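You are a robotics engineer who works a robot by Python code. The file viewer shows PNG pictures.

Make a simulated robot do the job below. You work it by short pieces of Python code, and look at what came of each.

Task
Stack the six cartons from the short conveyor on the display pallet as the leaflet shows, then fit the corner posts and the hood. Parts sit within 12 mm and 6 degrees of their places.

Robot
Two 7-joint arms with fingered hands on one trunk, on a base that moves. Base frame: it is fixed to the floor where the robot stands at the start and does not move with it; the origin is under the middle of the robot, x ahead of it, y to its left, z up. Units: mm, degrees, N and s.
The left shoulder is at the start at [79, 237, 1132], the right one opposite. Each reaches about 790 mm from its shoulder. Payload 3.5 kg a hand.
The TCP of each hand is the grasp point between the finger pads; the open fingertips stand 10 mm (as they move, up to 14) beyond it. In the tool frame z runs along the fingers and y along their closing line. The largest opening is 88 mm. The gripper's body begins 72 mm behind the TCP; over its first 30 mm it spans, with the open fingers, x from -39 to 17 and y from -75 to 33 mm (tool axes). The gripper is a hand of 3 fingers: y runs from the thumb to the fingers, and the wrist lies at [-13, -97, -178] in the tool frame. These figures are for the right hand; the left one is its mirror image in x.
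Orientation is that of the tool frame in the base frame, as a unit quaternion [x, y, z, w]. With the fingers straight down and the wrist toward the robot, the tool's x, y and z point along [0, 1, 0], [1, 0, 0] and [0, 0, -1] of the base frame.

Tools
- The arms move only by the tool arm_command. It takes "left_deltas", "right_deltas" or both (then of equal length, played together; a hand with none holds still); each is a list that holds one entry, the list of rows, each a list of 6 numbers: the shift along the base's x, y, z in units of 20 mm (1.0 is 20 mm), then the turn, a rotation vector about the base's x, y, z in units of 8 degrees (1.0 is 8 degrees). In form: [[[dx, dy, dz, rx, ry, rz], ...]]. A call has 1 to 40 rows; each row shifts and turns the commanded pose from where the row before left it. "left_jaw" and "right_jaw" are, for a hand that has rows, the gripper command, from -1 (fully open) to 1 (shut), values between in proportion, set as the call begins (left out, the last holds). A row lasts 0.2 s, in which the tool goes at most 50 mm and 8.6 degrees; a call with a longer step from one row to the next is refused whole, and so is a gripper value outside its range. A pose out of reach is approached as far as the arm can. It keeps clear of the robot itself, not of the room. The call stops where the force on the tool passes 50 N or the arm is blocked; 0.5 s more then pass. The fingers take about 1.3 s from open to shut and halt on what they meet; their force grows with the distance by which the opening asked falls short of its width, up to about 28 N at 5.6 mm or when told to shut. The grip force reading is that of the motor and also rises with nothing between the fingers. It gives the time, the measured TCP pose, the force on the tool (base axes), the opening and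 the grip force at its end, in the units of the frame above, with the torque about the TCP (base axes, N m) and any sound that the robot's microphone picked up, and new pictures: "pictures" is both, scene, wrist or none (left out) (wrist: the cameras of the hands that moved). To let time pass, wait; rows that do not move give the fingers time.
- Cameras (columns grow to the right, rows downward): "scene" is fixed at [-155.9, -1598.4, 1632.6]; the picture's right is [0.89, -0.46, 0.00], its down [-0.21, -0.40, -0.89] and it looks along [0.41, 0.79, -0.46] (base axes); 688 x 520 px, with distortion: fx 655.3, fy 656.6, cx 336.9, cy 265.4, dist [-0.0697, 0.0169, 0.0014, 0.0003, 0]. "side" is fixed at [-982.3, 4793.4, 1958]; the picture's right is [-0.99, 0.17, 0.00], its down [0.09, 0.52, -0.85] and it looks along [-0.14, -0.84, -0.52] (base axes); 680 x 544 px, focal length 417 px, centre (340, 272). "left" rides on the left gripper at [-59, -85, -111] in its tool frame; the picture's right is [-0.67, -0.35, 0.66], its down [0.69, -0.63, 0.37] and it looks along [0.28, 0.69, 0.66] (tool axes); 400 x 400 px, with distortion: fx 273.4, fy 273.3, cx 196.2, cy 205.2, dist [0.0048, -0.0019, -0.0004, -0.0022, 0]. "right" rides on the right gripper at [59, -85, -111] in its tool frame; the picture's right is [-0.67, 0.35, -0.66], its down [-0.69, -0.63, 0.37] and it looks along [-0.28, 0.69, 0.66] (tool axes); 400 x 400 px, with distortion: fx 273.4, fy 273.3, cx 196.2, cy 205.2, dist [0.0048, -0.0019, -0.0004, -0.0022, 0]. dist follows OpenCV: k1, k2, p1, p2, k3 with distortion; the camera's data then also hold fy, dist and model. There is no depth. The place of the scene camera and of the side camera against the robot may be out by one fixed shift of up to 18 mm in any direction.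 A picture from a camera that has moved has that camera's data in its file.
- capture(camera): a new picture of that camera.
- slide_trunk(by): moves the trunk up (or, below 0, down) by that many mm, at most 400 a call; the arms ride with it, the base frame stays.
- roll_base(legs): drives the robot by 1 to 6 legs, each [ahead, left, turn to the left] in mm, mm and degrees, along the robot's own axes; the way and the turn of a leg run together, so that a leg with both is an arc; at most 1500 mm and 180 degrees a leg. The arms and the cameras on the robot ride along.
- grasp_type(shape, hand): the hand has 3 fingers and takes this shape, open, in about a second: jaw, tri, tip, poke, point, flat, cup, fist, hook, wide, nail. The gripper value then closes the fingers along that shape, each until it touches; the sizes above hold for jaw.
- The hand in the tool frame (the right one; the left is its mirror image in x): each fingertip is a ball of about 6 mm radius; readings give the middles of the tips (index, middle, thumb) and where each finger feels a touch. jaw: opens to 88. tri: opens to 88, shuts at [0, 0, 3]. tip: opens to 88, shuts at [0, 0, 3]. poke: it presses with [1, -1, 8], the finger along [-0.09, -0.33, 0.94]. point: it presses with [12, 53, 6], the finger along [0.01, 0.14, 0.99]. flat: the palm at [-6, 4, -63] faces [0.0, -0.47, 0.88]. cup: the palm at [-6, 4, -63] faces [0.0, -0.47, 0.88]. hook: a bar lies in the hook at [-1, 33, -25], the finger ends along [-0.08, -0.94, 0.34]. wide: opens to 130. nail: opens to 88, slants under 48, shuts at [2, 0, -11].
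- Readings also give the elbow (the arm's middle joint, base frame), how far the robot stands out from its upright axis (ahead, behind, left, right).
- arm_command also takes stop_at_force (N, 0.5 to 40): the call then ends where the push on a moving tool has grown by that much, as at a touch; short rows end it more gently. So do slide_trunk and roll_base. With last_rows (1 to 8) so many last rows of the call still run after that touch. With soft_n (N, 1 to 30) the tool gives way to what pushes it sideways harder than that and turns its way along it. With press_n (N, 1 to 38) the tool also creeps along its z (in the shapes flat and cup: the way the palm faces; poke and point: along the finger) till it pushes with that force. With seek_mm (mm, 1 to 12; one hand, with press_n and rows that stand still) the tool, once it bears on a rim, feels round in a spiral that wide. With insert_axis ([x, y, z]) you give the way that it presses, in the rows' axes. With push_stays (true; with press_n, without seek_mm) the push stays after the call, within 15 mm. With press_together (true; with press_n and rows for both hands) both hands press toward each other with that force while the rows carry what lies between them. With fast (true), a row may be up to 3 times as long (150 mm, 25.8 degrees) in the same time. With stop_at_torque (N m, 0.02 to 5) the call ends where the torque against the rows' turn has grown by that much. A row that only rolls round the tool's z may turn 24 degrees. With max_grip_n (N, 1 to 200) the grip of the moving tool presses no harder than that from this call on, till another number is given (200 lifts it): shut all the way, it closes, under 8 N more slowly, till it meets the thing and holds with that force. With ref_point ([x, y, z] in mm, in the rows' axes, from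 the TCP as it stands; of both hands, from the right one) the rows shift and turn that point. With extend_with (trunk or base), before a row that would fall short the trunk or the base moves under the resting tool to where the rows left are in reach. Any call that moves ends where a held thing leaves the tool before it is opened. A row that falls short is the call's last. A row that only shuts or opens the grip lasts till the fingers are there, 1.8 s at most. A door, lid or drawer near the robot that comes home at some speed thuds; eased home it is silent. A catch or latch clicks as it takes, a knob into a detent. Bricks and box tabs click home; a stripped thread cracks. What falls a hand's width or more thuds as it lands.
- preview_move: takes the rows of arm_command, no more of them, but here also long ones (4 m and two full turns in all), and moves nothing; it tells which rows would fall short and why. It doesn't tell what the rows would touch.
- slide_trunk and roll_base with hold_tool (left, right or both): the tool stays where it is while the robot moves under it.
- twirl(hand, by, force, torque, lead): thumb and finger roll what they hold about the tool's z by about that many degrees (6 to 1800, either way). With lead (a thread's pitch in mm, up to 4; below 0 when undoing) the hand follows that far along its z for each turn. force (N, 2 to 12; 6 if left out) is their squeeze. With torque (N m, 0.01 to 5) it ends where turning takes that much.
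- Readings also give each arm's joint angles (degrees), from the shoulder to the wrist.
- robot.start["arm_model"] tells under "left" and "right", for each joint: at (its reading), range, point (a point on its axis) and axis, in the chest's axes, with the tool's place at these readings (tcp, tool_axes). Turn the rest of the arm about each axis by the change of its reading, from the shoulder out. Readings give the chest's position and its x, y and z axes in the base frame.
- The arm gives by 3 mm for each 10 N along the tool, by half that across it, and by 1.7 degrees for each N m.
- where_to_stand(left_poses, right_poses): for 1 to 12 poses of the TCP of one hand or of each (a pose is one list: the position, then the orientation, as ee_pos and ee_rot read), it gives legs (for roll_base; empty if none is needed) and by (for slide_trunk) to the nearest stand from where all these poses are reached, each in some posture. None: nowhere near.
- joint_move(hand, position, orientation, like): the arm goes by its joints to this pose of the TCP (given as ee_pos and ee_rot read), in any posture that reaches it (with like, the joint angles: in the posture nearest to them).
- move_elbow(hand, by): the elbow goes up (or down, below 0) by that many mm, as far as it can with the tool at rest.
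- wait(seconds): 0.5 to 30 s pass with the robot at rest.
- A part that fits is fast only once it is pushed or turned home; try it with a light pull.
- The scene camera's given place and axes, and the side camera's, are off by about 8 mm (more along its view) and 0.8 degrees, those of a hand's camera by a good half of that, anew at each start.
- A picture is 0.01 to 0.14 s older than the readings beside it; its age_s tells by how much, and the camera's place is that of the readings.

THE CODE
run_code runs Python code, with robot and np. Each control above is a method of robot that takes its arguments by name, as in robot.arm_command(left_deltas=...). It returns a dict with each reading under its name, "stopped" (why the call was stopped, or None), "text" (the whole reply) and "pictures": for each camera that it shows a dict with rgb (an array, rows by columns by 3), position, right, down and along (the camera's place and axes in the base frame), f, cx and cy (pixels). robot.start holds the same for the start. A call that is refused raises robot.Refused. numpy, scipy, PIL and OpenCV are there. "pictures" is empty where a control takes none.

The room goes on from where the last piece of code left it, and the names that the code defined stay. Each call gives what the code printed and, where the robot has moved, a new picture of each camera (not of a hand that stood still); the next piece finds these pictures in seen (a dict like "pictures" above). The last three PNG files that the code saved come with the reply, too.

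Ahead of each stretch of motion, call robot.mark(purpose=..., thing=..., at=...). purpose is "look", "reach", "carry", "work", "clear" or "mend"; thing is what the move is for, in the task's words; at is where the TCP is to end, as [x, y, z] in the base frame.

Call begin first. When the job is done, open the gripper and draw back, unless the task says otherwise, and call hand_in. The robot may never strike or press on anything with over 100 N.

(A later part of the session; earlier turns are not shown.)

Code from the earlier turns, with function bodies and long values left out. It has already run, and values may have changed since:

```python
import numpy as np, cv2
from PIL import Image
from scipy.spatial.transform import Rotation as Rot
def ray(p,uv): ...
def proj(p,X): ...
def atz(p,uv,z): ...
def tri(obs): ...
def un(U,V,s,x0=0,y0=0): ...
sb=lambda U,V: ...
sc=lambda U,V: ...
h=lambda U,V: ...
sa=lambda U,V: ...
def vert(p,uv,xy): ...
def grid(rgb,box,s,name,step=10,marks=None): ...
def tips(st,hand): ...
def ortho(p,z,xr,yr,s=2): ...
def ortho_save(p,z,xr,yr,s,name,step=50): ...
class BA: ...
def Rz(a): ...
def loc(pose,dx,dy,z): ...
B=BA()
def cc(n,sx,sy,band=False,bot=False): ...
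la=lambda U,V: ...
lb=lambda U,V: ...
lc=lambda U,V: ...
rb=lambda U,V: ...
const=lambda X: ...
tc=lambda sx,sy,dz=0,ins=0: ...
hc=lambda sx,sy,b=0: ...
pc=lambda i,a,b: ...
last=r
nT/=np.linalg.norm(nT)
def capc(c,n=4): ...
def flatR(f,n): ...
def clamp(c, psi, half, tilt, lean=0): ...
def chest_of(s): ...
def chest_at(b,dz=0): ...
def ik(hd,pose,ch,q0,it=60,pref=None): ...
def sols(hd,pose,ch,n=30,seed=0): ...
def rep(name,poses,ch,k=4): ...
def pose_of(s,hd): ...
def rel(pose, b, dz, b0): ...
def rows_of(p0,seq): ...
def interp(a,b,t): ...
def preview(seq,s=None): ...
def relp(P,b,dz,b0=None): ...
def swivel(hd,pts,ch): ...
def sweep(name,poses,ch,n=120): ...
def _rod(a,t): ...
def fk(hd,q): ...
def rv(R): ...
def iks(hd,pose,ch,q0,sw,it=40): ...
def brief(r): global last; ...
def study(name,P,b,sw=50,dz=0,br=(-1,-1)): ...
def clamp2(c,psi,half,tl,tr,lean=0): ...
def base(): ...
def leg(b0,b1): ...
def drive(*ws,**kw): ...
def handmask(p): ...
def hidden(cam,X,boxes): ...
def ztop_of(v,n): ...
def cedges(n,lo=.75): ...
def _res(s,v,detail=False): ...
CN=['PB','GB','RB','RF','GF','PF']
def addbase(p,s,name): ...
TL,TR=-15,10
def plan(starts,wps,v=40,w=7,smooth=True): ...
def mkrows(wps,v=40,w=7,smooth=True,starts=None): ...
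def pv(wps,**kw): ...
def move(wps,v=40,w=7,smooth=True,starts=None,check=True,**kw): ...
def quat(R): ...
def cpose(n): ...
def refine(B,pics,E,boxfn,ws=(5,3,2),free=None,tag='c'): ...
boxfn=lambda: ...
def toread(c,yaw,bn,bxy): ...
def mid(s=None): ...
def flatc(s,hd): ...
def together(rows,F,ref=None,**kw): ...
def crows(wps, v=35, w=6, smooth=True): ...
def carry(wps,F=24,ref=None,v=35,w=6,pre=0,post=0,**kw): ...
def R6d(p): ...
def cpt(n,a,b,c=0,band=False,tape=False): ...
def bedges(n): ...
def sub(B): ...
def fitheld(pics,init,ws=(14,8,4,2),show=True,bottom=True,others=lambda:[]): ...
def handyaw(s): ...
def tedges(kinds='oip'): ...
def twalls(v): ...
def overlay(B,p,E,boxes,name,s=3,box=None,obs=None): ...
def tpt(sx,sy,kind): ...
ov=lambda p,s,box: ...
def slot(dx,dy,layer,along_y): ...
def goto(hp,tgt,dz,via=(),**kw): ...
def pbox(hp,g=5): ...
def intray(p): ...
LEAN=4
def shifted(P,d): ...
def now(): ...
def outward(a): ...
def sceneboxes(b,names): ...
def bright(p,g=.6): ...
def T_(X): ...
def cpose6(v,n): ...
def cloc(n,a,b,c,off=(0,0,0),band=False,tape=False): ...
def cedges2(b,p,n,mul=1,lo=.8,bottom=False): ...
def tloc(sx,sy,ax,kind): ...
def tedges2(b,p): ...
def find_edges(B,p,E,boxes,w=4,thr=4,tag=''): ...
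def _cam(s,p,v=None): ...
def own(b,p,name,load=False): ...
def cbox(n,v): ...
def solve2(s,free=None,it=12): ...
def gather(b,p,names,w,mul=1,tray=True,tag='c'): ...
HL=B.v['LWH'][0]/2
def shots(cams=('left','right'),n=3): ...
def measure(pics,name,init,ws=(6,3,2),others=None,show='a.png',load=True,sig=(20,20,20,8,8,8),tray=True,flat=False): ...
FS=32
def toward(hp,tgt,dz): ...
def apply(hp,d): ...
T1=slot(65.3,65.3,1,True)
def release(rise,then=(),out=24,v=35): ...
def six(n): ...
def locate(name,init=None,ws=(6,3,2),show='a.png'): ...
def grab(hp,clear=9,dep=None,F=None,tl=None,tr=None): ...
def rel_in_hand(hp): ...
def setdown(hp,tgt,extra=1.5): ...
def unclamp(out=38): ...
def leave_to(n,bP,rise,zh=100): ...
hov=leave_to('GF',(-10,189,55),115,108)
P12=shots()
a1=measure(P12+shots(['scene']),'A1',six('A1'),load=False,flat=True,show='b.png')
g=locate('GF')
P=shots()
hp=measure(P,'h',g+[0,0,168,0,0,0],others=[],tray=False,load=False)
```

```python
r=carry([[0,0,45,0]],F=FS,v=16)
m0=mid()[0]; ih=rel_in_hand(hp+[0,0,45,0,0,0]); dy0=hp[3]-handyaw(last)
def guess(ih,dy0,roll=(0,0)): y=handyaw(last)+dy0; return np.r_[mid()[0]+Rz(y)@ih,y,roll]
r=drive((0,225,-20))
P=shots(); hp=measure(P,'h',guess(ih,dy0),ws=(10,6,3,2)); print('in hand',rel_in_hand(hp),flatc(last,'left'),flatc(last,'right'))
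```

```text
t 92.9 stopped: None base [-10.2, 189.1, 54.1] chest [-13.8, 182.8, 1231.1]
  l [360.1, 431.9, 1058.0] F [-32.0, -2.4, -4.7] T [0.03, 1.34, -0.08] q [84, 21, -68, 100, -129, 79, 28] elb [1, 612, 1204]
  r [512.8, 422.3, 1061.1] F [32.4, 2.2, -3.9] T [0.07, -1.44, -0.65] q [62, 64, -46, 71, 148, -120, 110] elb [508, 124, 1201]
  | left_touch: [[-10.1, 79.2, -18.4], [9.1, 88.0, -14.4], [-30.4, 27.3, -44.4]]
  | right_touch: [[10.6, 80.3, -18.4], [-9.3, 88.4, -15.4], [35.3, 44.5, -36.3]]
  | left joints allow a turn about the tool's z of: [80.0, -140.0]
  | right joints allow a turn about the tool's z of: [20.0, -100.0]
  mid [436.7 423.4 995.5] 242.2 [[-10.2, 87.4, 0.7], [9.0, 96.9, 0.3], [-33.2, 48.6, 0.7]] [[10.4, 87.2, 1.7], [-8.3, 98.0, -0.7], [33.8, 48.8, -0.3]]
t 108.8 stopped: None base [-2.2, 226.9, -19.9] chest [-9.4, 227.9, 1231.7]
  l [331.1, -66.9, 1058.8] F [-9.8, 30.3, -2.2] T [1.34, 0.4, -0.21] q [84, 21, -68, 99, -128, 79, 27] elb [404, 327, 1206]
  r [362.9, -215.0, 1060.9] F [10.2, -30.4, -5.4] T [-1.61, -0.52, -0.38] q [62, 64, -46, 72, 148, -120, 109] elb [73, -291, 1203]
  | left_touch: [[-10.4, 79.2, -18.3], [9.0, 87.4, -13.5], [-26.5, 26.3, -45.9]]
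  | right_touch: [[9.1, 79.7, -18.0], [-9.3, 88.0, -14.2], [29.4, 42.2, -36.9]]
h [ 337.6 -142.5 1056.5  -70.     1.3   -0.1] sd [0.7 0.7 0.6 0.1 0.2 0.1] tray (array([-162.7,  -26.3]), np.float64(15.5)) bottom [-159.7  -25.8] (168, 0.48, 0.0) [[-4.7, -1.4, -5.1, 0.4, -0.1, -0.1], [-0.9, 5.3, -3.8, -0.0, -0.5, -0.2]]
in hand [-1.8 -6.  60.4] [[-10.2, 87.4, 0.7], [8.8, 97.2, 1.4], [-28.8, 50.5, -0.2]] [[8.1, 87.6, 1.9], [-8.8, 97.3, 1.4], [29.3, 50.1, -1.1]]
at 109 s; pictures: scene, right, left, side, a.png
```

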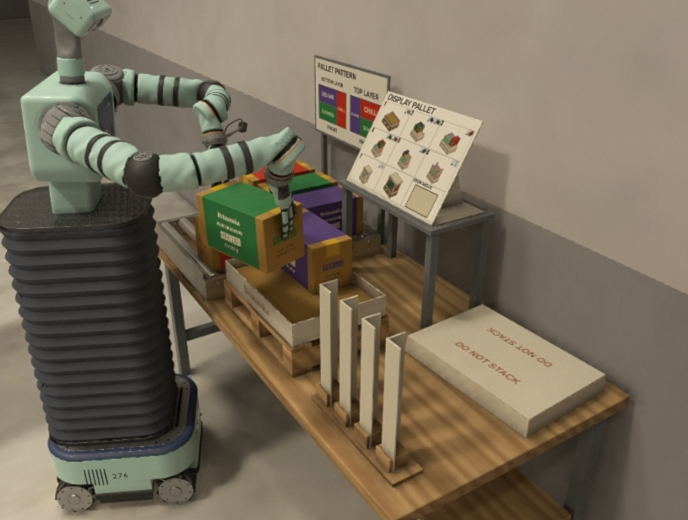

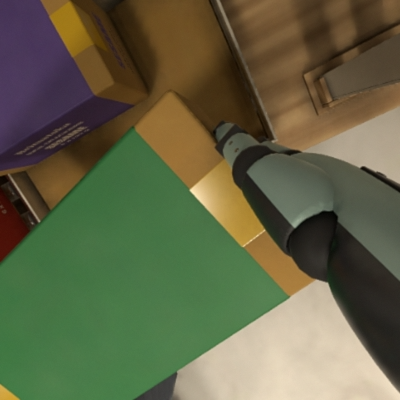

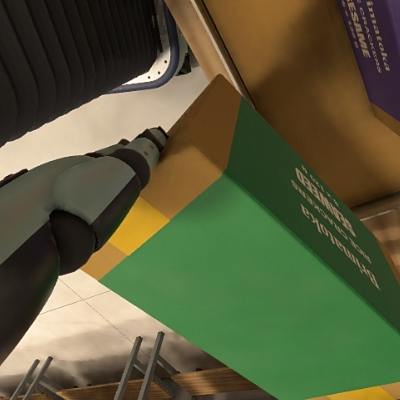

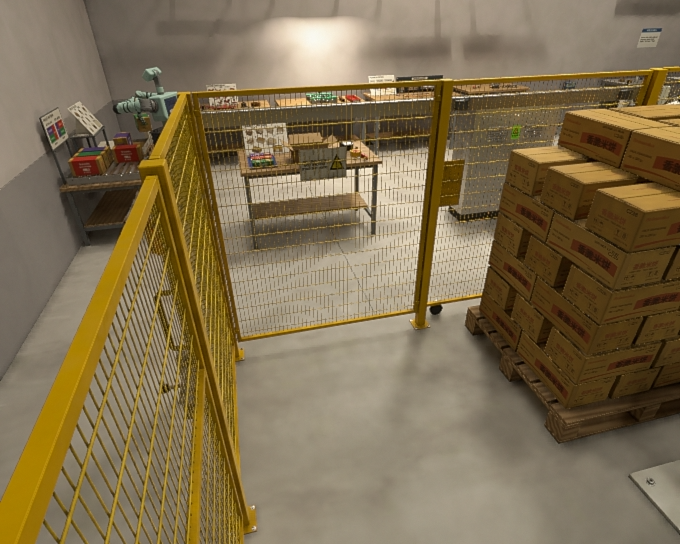

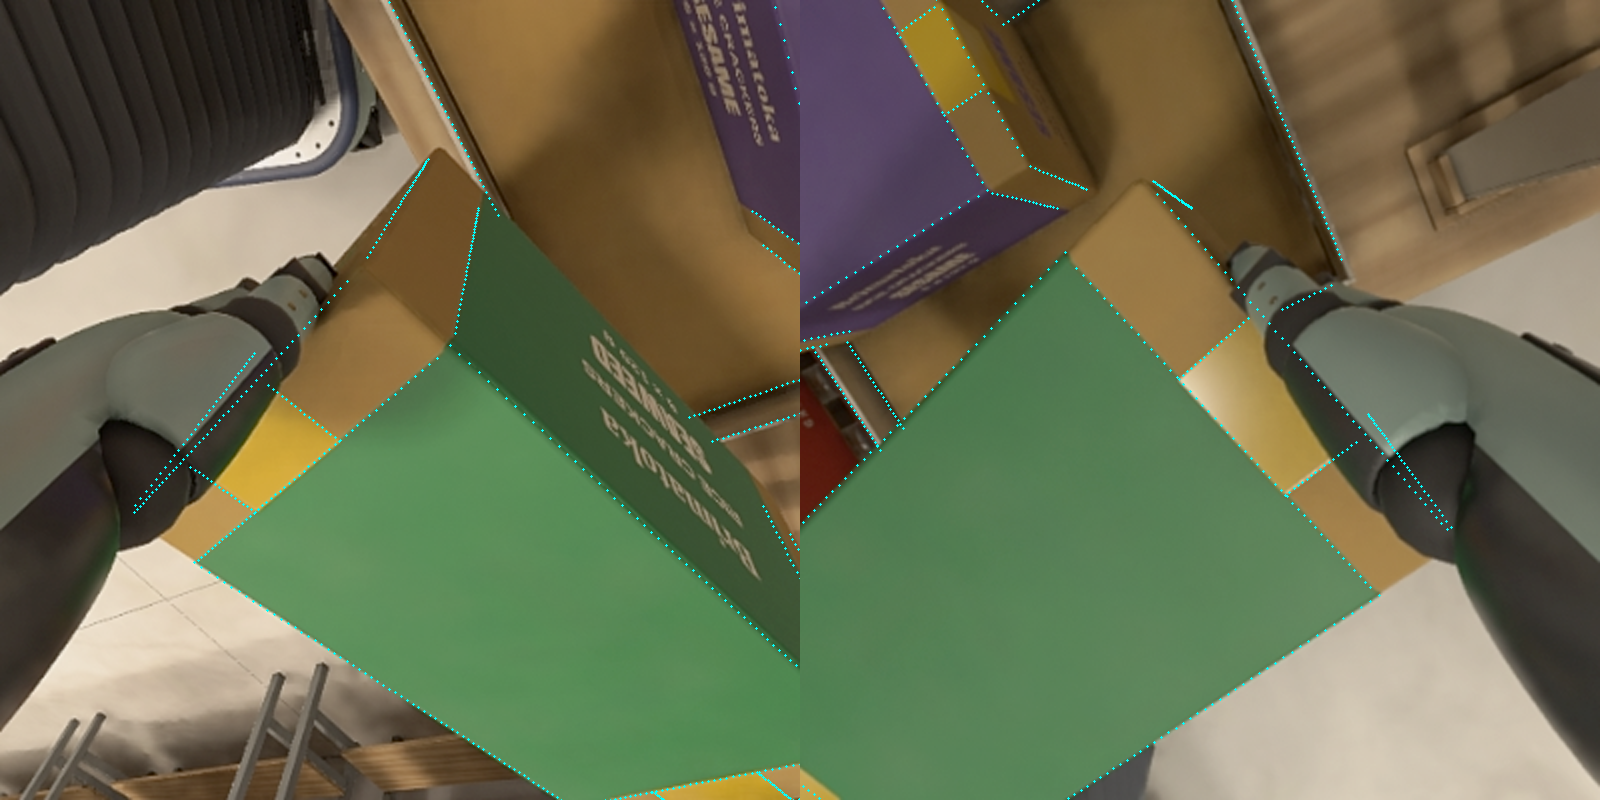

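```python
T2=slot(-65.6,65.3,1,True); T2h=slot(-74,65.3,1,True)
d=toward(hp,T2h,50); print(d.round(1))
r=carry([d],F=FS,ref=hp[:3],v=12,w=1.8)
P=shots(); hp=measure(P,'h',apply(hp,d),ws=(10,6,3,2)); print('in hand',rel_in_hand(hp))
```

```text
[  81.3   98.3 -121.    -0.1    1.3  -15.5]
t 112.7 stopped: None base [-2.2, 226.9, -19.8] chest [-8.3, 226.3, 1232.1]
  l [431.3, 28.3, 936.0] F [-1.5, 31.5, -4.8] T [1.47, 0.03, -0.3] q [68, 35, -72, 90, -110, 67, -18] elb [411, 432, 1145]
  r [419.6, -122.6, 939.0] F [2.5, -31.4, -5.4] T [-1.65, -0.08, -0.35] q [54, 50, -49, 76, 121, -92, 118] elb [104, -259, 1131]
  | left_touch: [[-9.6, 79.8, -18.4], [9.2, 87.6, -13.9], [-24.6, 27.4, -45.0]]
  | right_touch: [[9.2, 79.7, -18.2], [-9.0, 88.7, -13.7], [28.9, 42.3, -38.6]]
  | left joints allow a turn about the tool's z of: [50.0, -310.0]
  | right joints allow a turn about the tool's z of: [50.0, -130.0]
  mid [420.7 -47.9 873.9] 241.2 [[-10.2, 87.4, 0.7], [9.6, 96.9, -0.3], [-28.8, 50.5, -0.2]] [[9.9, 87.3, 1.1], [-8.8, 97.3, 1.4], [29.1, 50.2, -1.3]]
h [418.3 -47.9 930.6 -85.5   0.4  -0.4] sd [0.3 0.3 0.5 0.1 0.3 0.1] tray (array([-74.9,  61.7]), np.float64(0.0)) bottom [-74.   60.7] (152, 0.48, 0.01) [[-2.6, -2.6, -2.1, 0.7, -0.3, -0.2], [3.1, -1.2, -1.8, 0.7, 0.3, -0.2]]
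in hand [-0.2 -2.3 56.7]
at 113 s; pictures: scene, right, left, side, a.png
```

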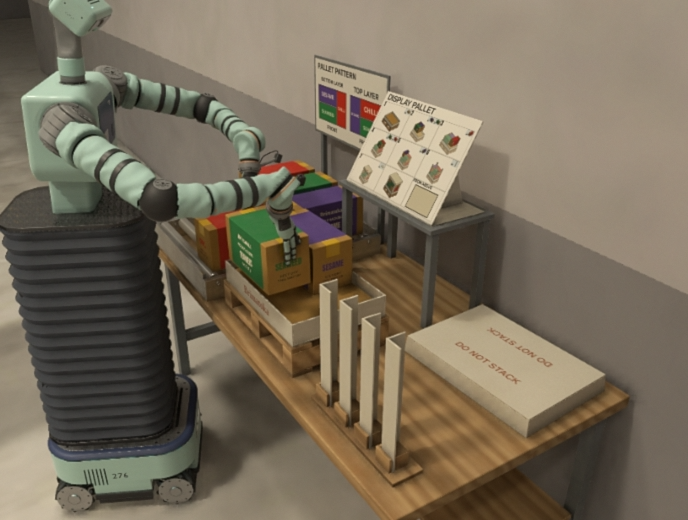

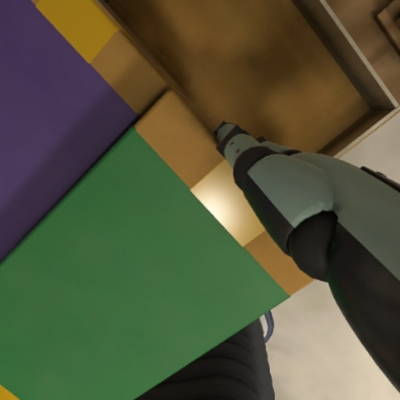

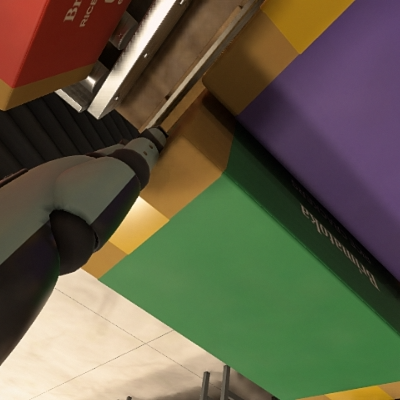

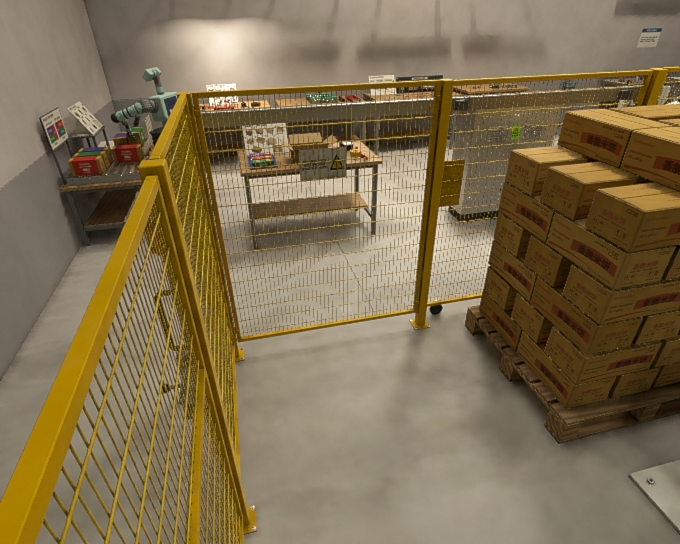

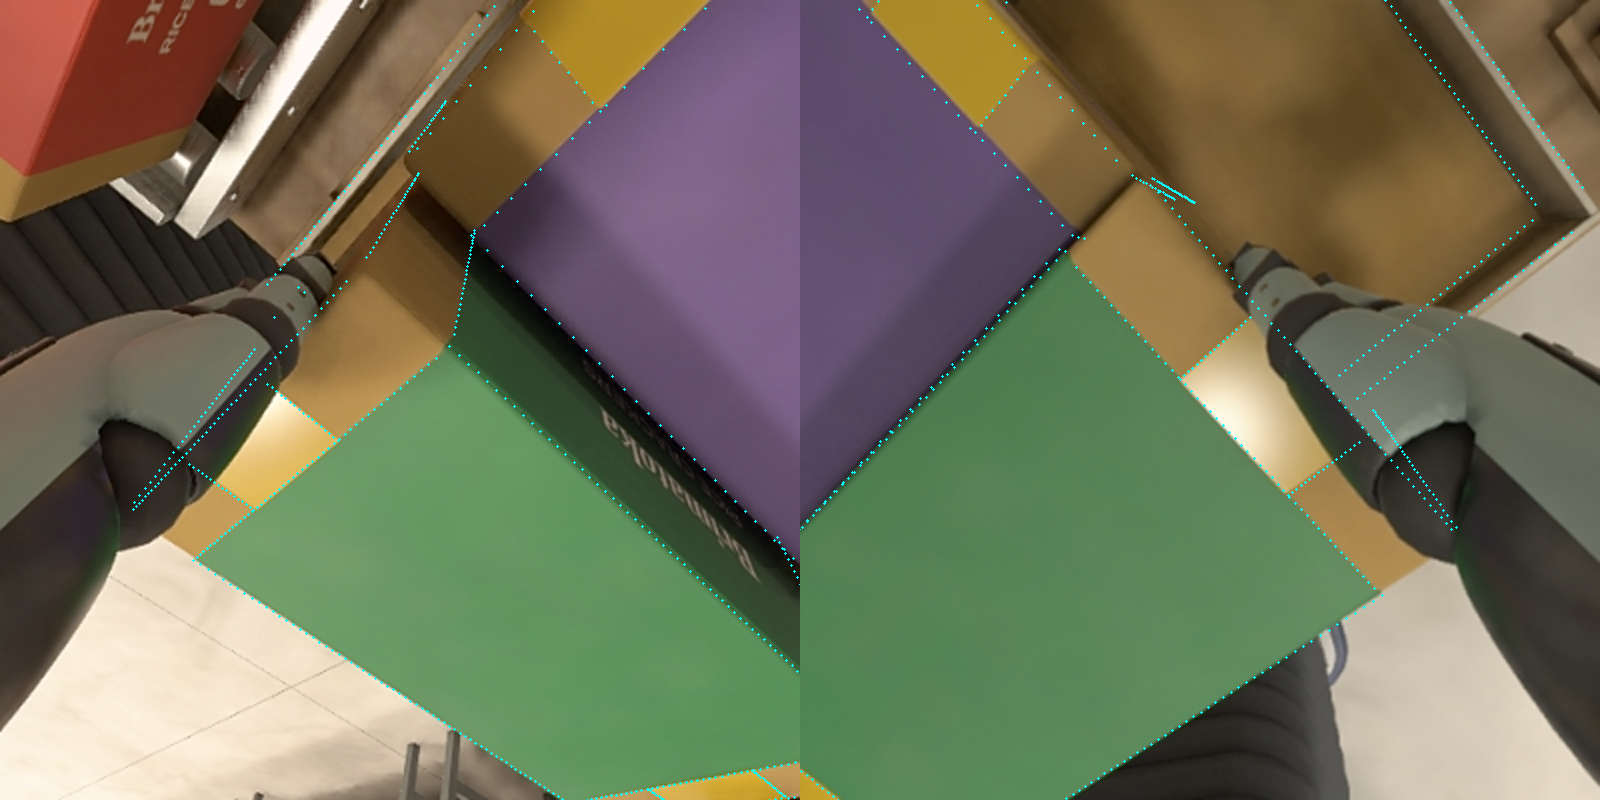

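```python
d1=toward(hp,slot(-69.5,65,1,True),38); d1[3:5]=0; d2=d1+[0,0,-33,0,0,0]; d3=d2+np.r_[Rz(4.5)@[4.5,0,0],0,0,0]
r=carry([d1,d2,d3],F=FS,ref=hp[:3],v=6,w=1)
P=shots(); hp=measure(P,'h',apply(hp,d3)); print('in hand',rel_in_hand(hp))
```

```text
t 115.2 stopped: None base [-2.2, 226.9, -19.8] chest [-8.7, 226.3, 1232.1]
  l [440.2, 32.8, 894.8] F [-4.6, 31.7, -3.7] T [1.51, 0.16, -0.22] q [65, 33, -73, 84, -109, 64, -22] elb [407, 426, 1126]
  r [428.4, -118.1, 899.2] F [2.4, -31.5, -5.2] T [-1.68, 0.0, -0.32] q [52, 45, -50, 69, 118, -89, 113] elb [114, -238, 1114]
  | left_touch: [[-8.6, 78.7, -17.6], [10.2, 88.0, -13.8], [-26.1, 26.9, -45.1]]
  | right_touch: [[10.4, 78.6, -18.5], [-8.9, 87.8, -14.0], [29.3, 42.0, -37.8]]
  | left joints allow a turn about the tool's z of: [50.0, -310.0]
  | right joints allow a turn about the tool's z of: [40.0, -110.0]
  mid [429.2 -43.4 833.6] 241.5 [[-10.1, 86.9, 1.2], [10.3, 96.7, 2.2], [-29.2, 49.7, -0.4]] [[9.9, 87.3, 1.1], [-8.8, 97.3, 1.4], [30.0, 50.4, -1.5]]
h [430.8 -43.1 894.5 -85.3  -0.3   0.8] sd [0.5 0.3 0.8 0.2 0.4 0.1] tray (array([-62.1,  65.6]), np.float64(0.2)) bottom [-62.7  67.6] (113, 0.34, 0.01) [[-3.0, -1.3, -0.6, 0.5, -0.6, -0.5], [1.4, -1.3, -5.5, 0.6, 0.8, 0.0]]
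in hand [-0.2  1.7 60.9]
at 115 s; pictures: scene, right, left, side, a.png
```

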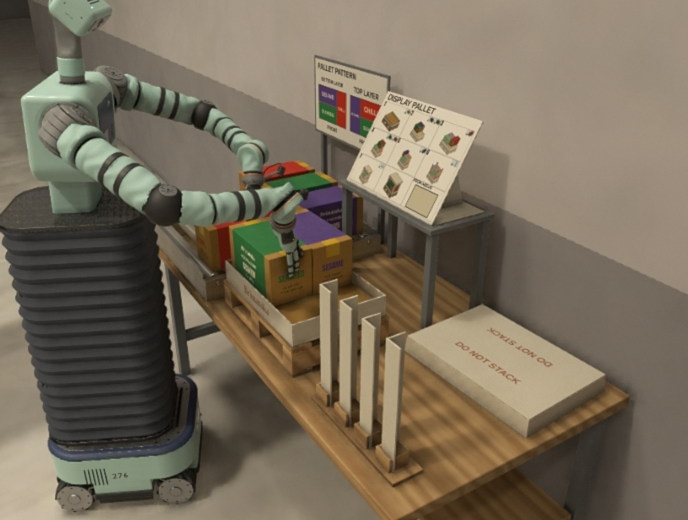

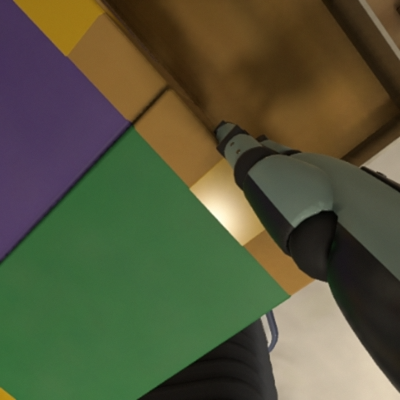

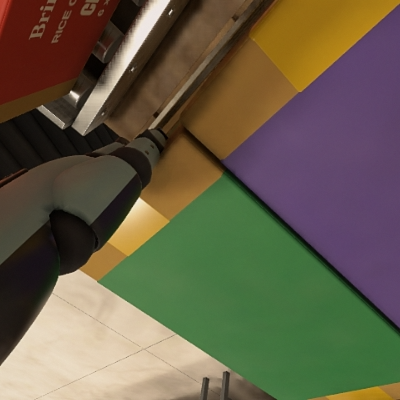

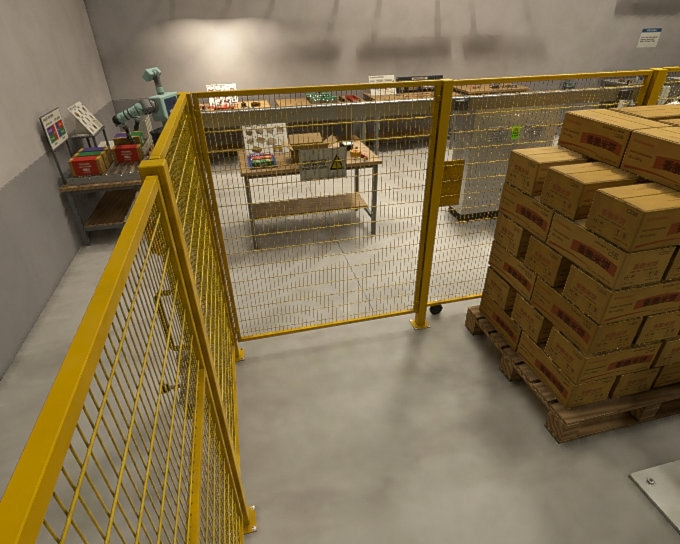

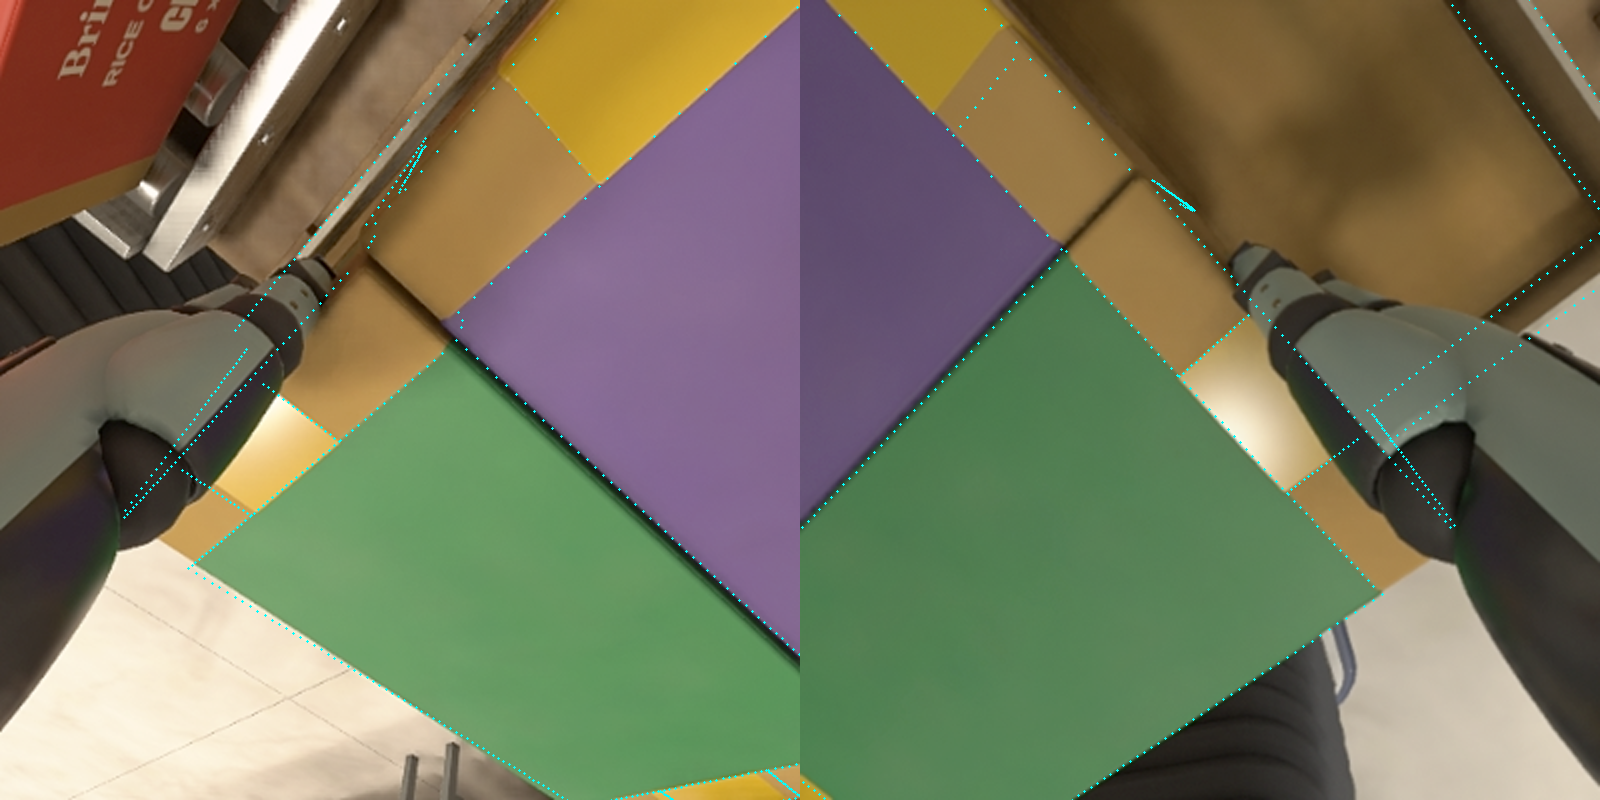

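```python
r=carry([[0,0,-7,0]],F=FS,v=3)
```

```text
t 116.5 stopped: None base [-2.2, 226.8, -19.8] chest [-11.7, 228.2, 1231.0]
  l [441.3, 33.3, 890.7] F [-3.5, 29.8, 6.0] T [1.96, 0.23, -0.31] q [65, 32, -74, 83, -109, 64, -23] elb [403, 422, 1127]
  r [431.1, -117.6, 894.6] F [1.6, -32.9, 3.3] T [-1.98, -0.11, -0.44] q [52, 44, -50, 68, 117, -88, 112] elb [114, -238, 1112]
  | left_touch: [[-10.2, 79.0, -16.7], [9.1, 86.9, -12.7], [-27.0, 26.8, -45.5]]
  | right_touch: [[10.0, 79.6, -18.0], [-8.2, 87.0, -13.1], [28.8, 40.5, -37.8]]
  | left joints allow a turn about the tool's z of: [50.0, -310.0]
  | right joints allow a turn about the tool's z of: [40.0, -110.0]
  mid [431.3 -42.9 829.6] 242.7 [[-10.6, 87.7, 2.6], [9.3, 97.7, 1.7], [-29.4, 50.4, -0.5]] [[9.9, 87.1, 2.7], [-8.8, 97.3, 1.4], [30.2, 50.2, -0.6]]
at 117 s; pictures: scene, right, left, side
```

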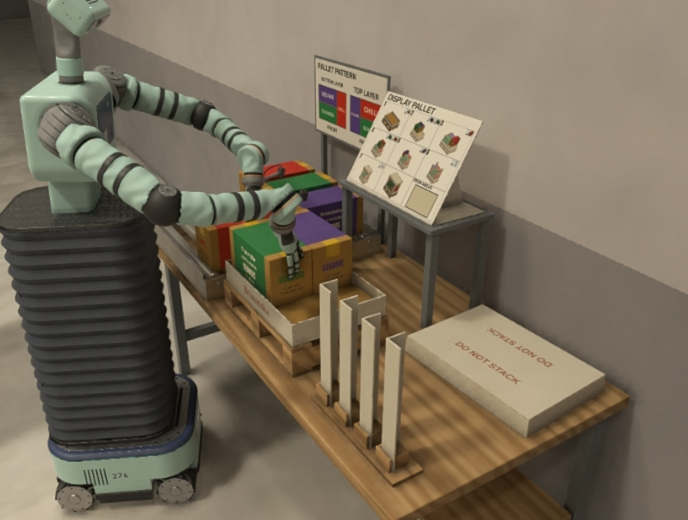

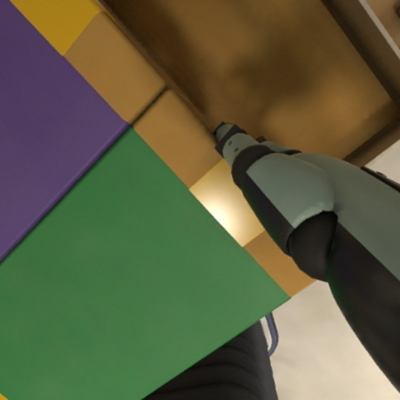

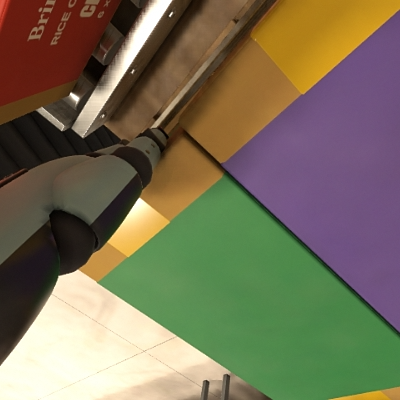

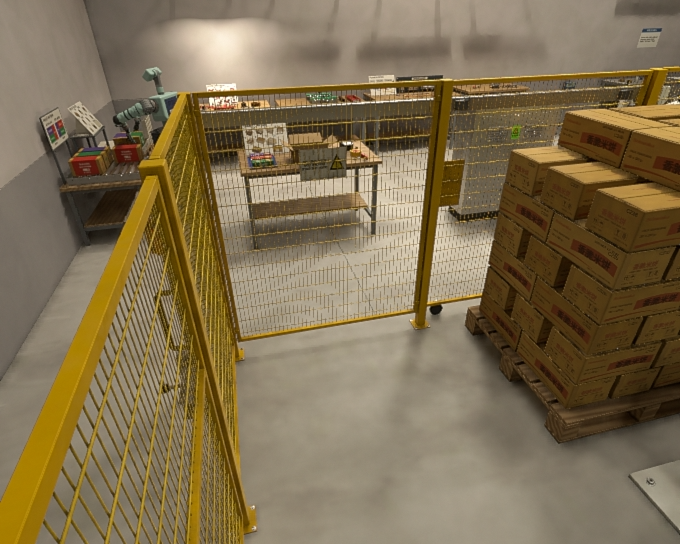

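```python
robot.mark(purpose='clear',thing='seaweed carton (green)',at=(np.array(last['right_ee_pos'])+outward(25)['right']+[0,0,115]).round().tolist())
unclamp()
move([shifted(now(),[0,0,115])],v=32)
B.par('A2',np.r_[slot(-65,65.5,1,True)[[0,1,3]]]); B.par('z_A2',885.6); PLACED=['A1','A2']
def survey(pics,names,ws=(6,3,2),show='a.png',commit=True,ctx=None,freetray=False):
    b=sub(B); fr=list(names); ctx=[n for n in PLACED if n not in names] if ctx is None else ctx
    for n in names: b.par(n,B.v[n],(10,10,4))
    for p in pics:
        if p['cam']!='scene': own(b,p,p['own']); b.par(p['own'],np.zeros(6),[1.5,1.5,1.5,.2,.2,.2]); fr.append(p['own'])
    for w in ws:
        bx=twalls(b.v)+[cbox(n,b.v) for n in list(names)+ctx]; EE=[sum([cedges2(b,p,n,2) for n in list(names)+ctx],[])+tedges2(b,p) for p in pics]
        b.obs=sum([find_edges(b,p,e,bx,w if p['cam']!='scene' else 1.5) for p,e in zip(pics,EE)],[]); b.solve(fr)
    if show: Image.fromarray(np.hstack([overlay(b,bright(p,.75),e,bx,None,2) for p,e in zip(pics,EE) if p['cam']!='scene'])).save(show)
    for n in names:
        print(n,intray(b.v[n]),b.sd[n].round(1))
        if commit: B.par(n,b.v[n])
    print(b.stat,[b.v[n].round(1).tolist() for n in fr[len(names):]]); return b
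P14=shots(); b=survey(P14,['A1','A2'])
```

```text
t 118.6 stopped: None base [-2.2, 226.9, -19.8] chest [-9.5, 228.7, 1231.1]
  l [436.7, 58.8, 891.9] F [0.7, -0.7, -1.0] T [0.02, 0.0, 0.01] q [63, 37, -73, 89, -110, 63, -21] elb [402, 448, 1127]
  r [433.4, -141.2, 893.9] F [-0.1, 0.1, -0.3] T [0.0, 0.02, 0.02] q [54, 43, -49, 60, 120, -91, 106] elb [122, -233, 1114]
  | left joints allow a turn about the tool's z of: [50.0, -330.0]
  | right joints allow a turn about the tool's z of: [30.0, -100.0]
  mid [430.6 -41.5 829.1] 290.1
t 120.3 stopped: None base [-2.2, 226.9, -19.8] chest [-9.3, 228.7, 1231.1]
  l [436.8, 58.1, 1005.6] F [-1.2, 0.2, 0.1] T [-0.02, 0.01, 0.01] q [73, 44, -69, 99, -106, 72, -17] elb [420, 461, 1189]
  r [434.9, -140.8, 1008.5] F [0.2, 0.1, 0.5] T [-0.02, -0.01, -0.02] q [62, 53, -49, 72, 131, -101, 120] elb [116, -263, 1168]
  | left joints allow a turn about the tool's z of: [60.0, -320.0]
  | right joints allow a turn about the tool's z of: [40.0, -130.0]
   err l [ 0.1 -0.7 -1.3] [ 0.1  0.1 -0.1]
   err r [ 1.5  0.4 -0.4] [-0.1  0.1 -0.1]
A1 (array([64.4, 68.1]), np.float64(0.5)) [0.5 0.2 0.1]
A2 (array([-63.3,  66.7]), np.float64(0.4)) [0.5 0.3 0.1]
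(356, 0.34, 0.0) [[-0.1, -0.4, 1.8, 0.0, -0.3, -0.1], [1.3, 1.6, 0.6, -0.1, 0.1, 0.1]]
at 120 s; pictures: scene, right, left, side, a.png
```

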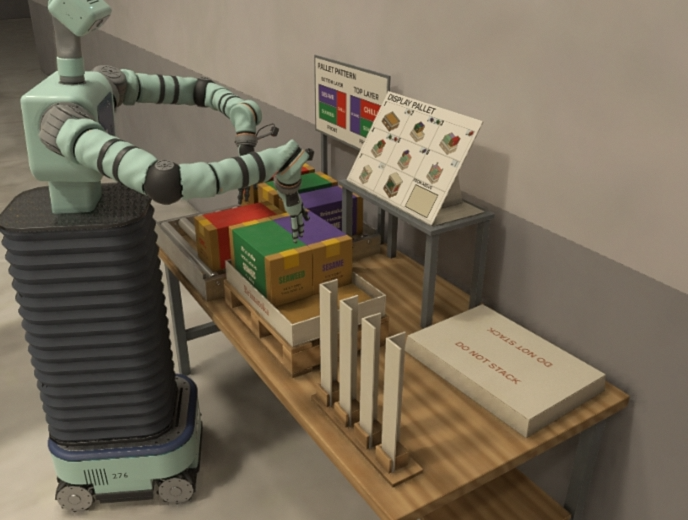

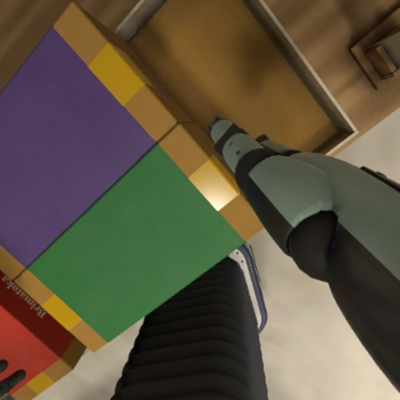

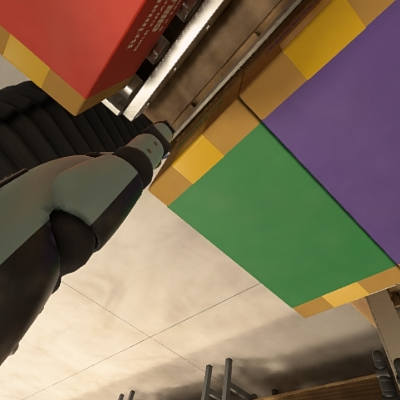

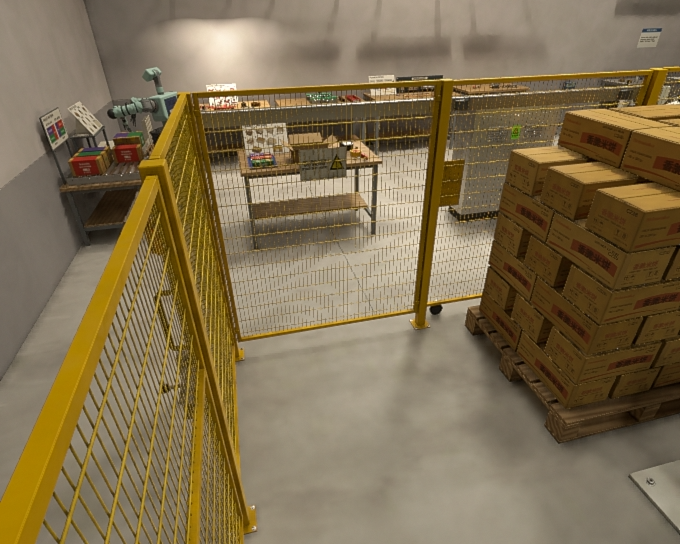

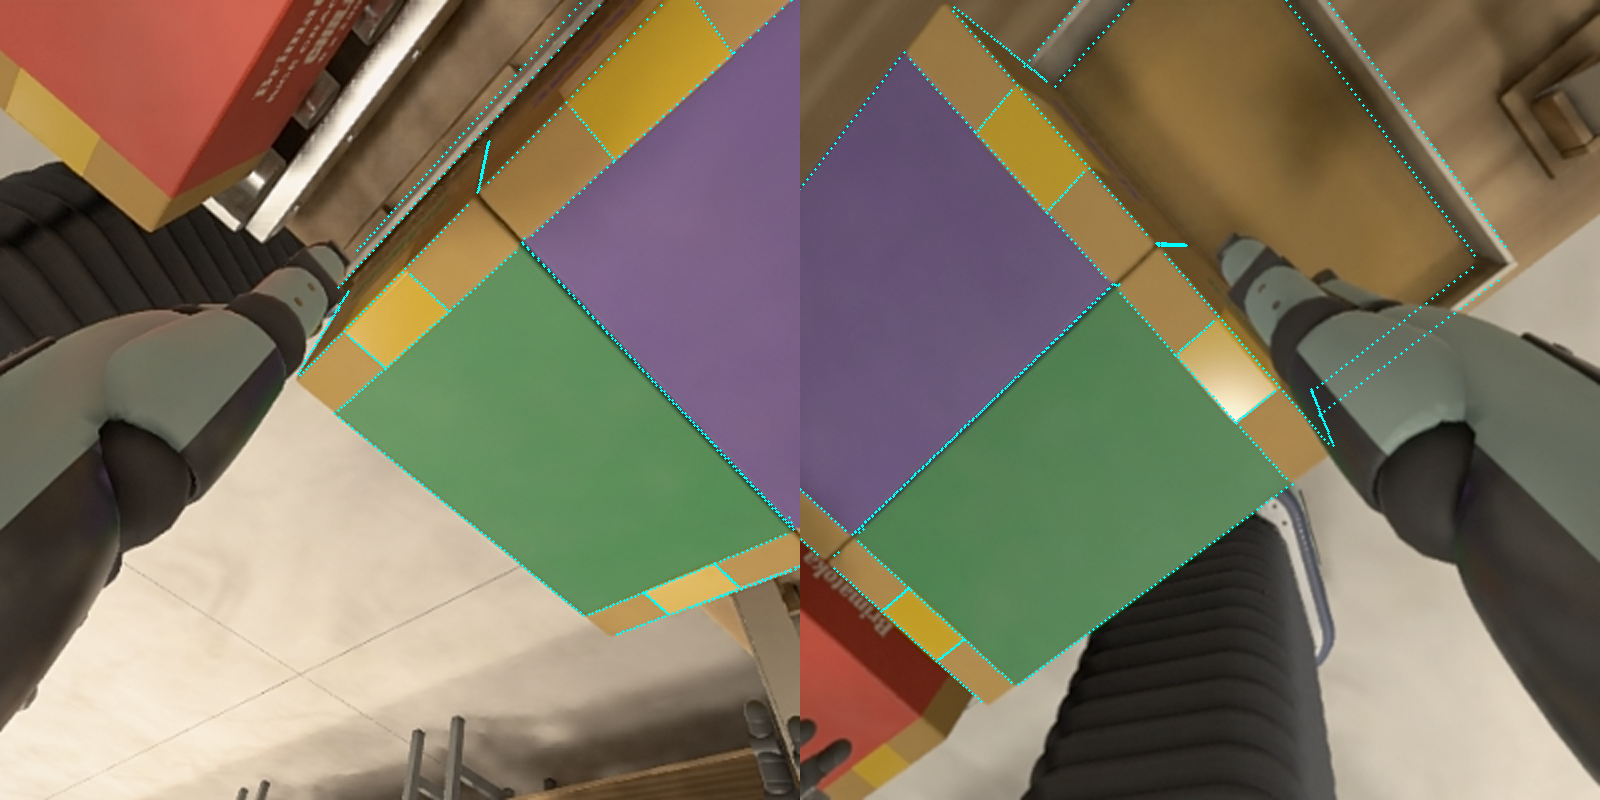

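```python
def reach_to(n,bP,zh=108,via=()):
    c,yaw=cpose(n); hov=clamp2(c+[0,0,zh],yaw+90,HL+8,TL,TR,LEAN); hv=relp(hov,np.array(bP,float),0)
    robot.mark(purpose='reach',thing=THING,at=hov['right'][0].round().tolist())
    move([hv],v=32,w=6); drive(*via,bP)
THING='chilli carton (red), near row'
study('place',clamp2(slot(0,-130,1,False)[:3]-[0,0,58],94.5,121,TL,TR),(52,-440,56),70,br=(1,-1))
reach_to('RF',(10,50,56))
g=locate('RF'); print(mid())
```

```text
place
    l [66, 7, -76, 81, -141, 67, 20] m23  elb [60, -81, 1090] wr [319, -200, 1057]
    r [41, 52, -33, 60, 124, -109, 88] m39  elb [539, -507, 1102] wr [697, -272, 1056]
t 122.4 stopped: None base [-2.2, 226.9, -19.8] chest [-9.8, 227.7, 1231.0]
  l [293.4, -46.2, 1010.8] F [-0.6, 0.6, -0.3] T [-0.04, -0.01, 0.02] q [78, 21, -74, 109, -140, 74, 36] elb [402, 339, 1170]
  r [326.0, -240.4, 1008.8] F [0.2, 0.5, 0.5] T [-0.01, 0.01, 0.0] q [53, 66, -45, 70, 147, -115, 99] elb [46, -296, 1182]
  | left joints allow a turn about the tool's z of: [70.0, -150.0]
  | right joints allow a turn about the tool's z of: [30.0, -90.0]
   err l [0.3 0.8 1.5] [ 0.1 -0.2  0.1]
   err r [-0.8 -1.1 -1.7] [ 0.1 -0.1  0.2]
t 126.0 stopped: None base [6.1, 48.9, 54.0] chest [3.1, 42.7, 1231.2]
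  l [348.8, 259.7, 1010.1] F [-0.7, 0.2, 0.0] T [0.0, -0.02, 0.02] q [78, 21, -74, 109, -140, 74, 36] elb [10, 474, 1171]
  r [544.6, 238.6, 1011.2] F [-0.5, 0.3, -0.2] T [-0.05, 0.03, -0.01] q [53, 66, -45, 70, 147, -115, 99] elb [522, -45, 1182]
RF [449.8 259.5 835.5   4.5  -0.1   0. ] was [445.5 258.9 835.6   4.4   0.    0. ] (201, 0.29, 0.0) [[-0.2, -0.0, 0.8, -0.1, 0.1, 0.1], [-0.6, -0.1, -0.7, -0.1, 0.0, -0.0]]
(array([446.75717106, 246.4549286 , 944.34066131]), np.float64(277.9723532893288))
at 126 s; pictures: scene, right, left, side, a.png
```

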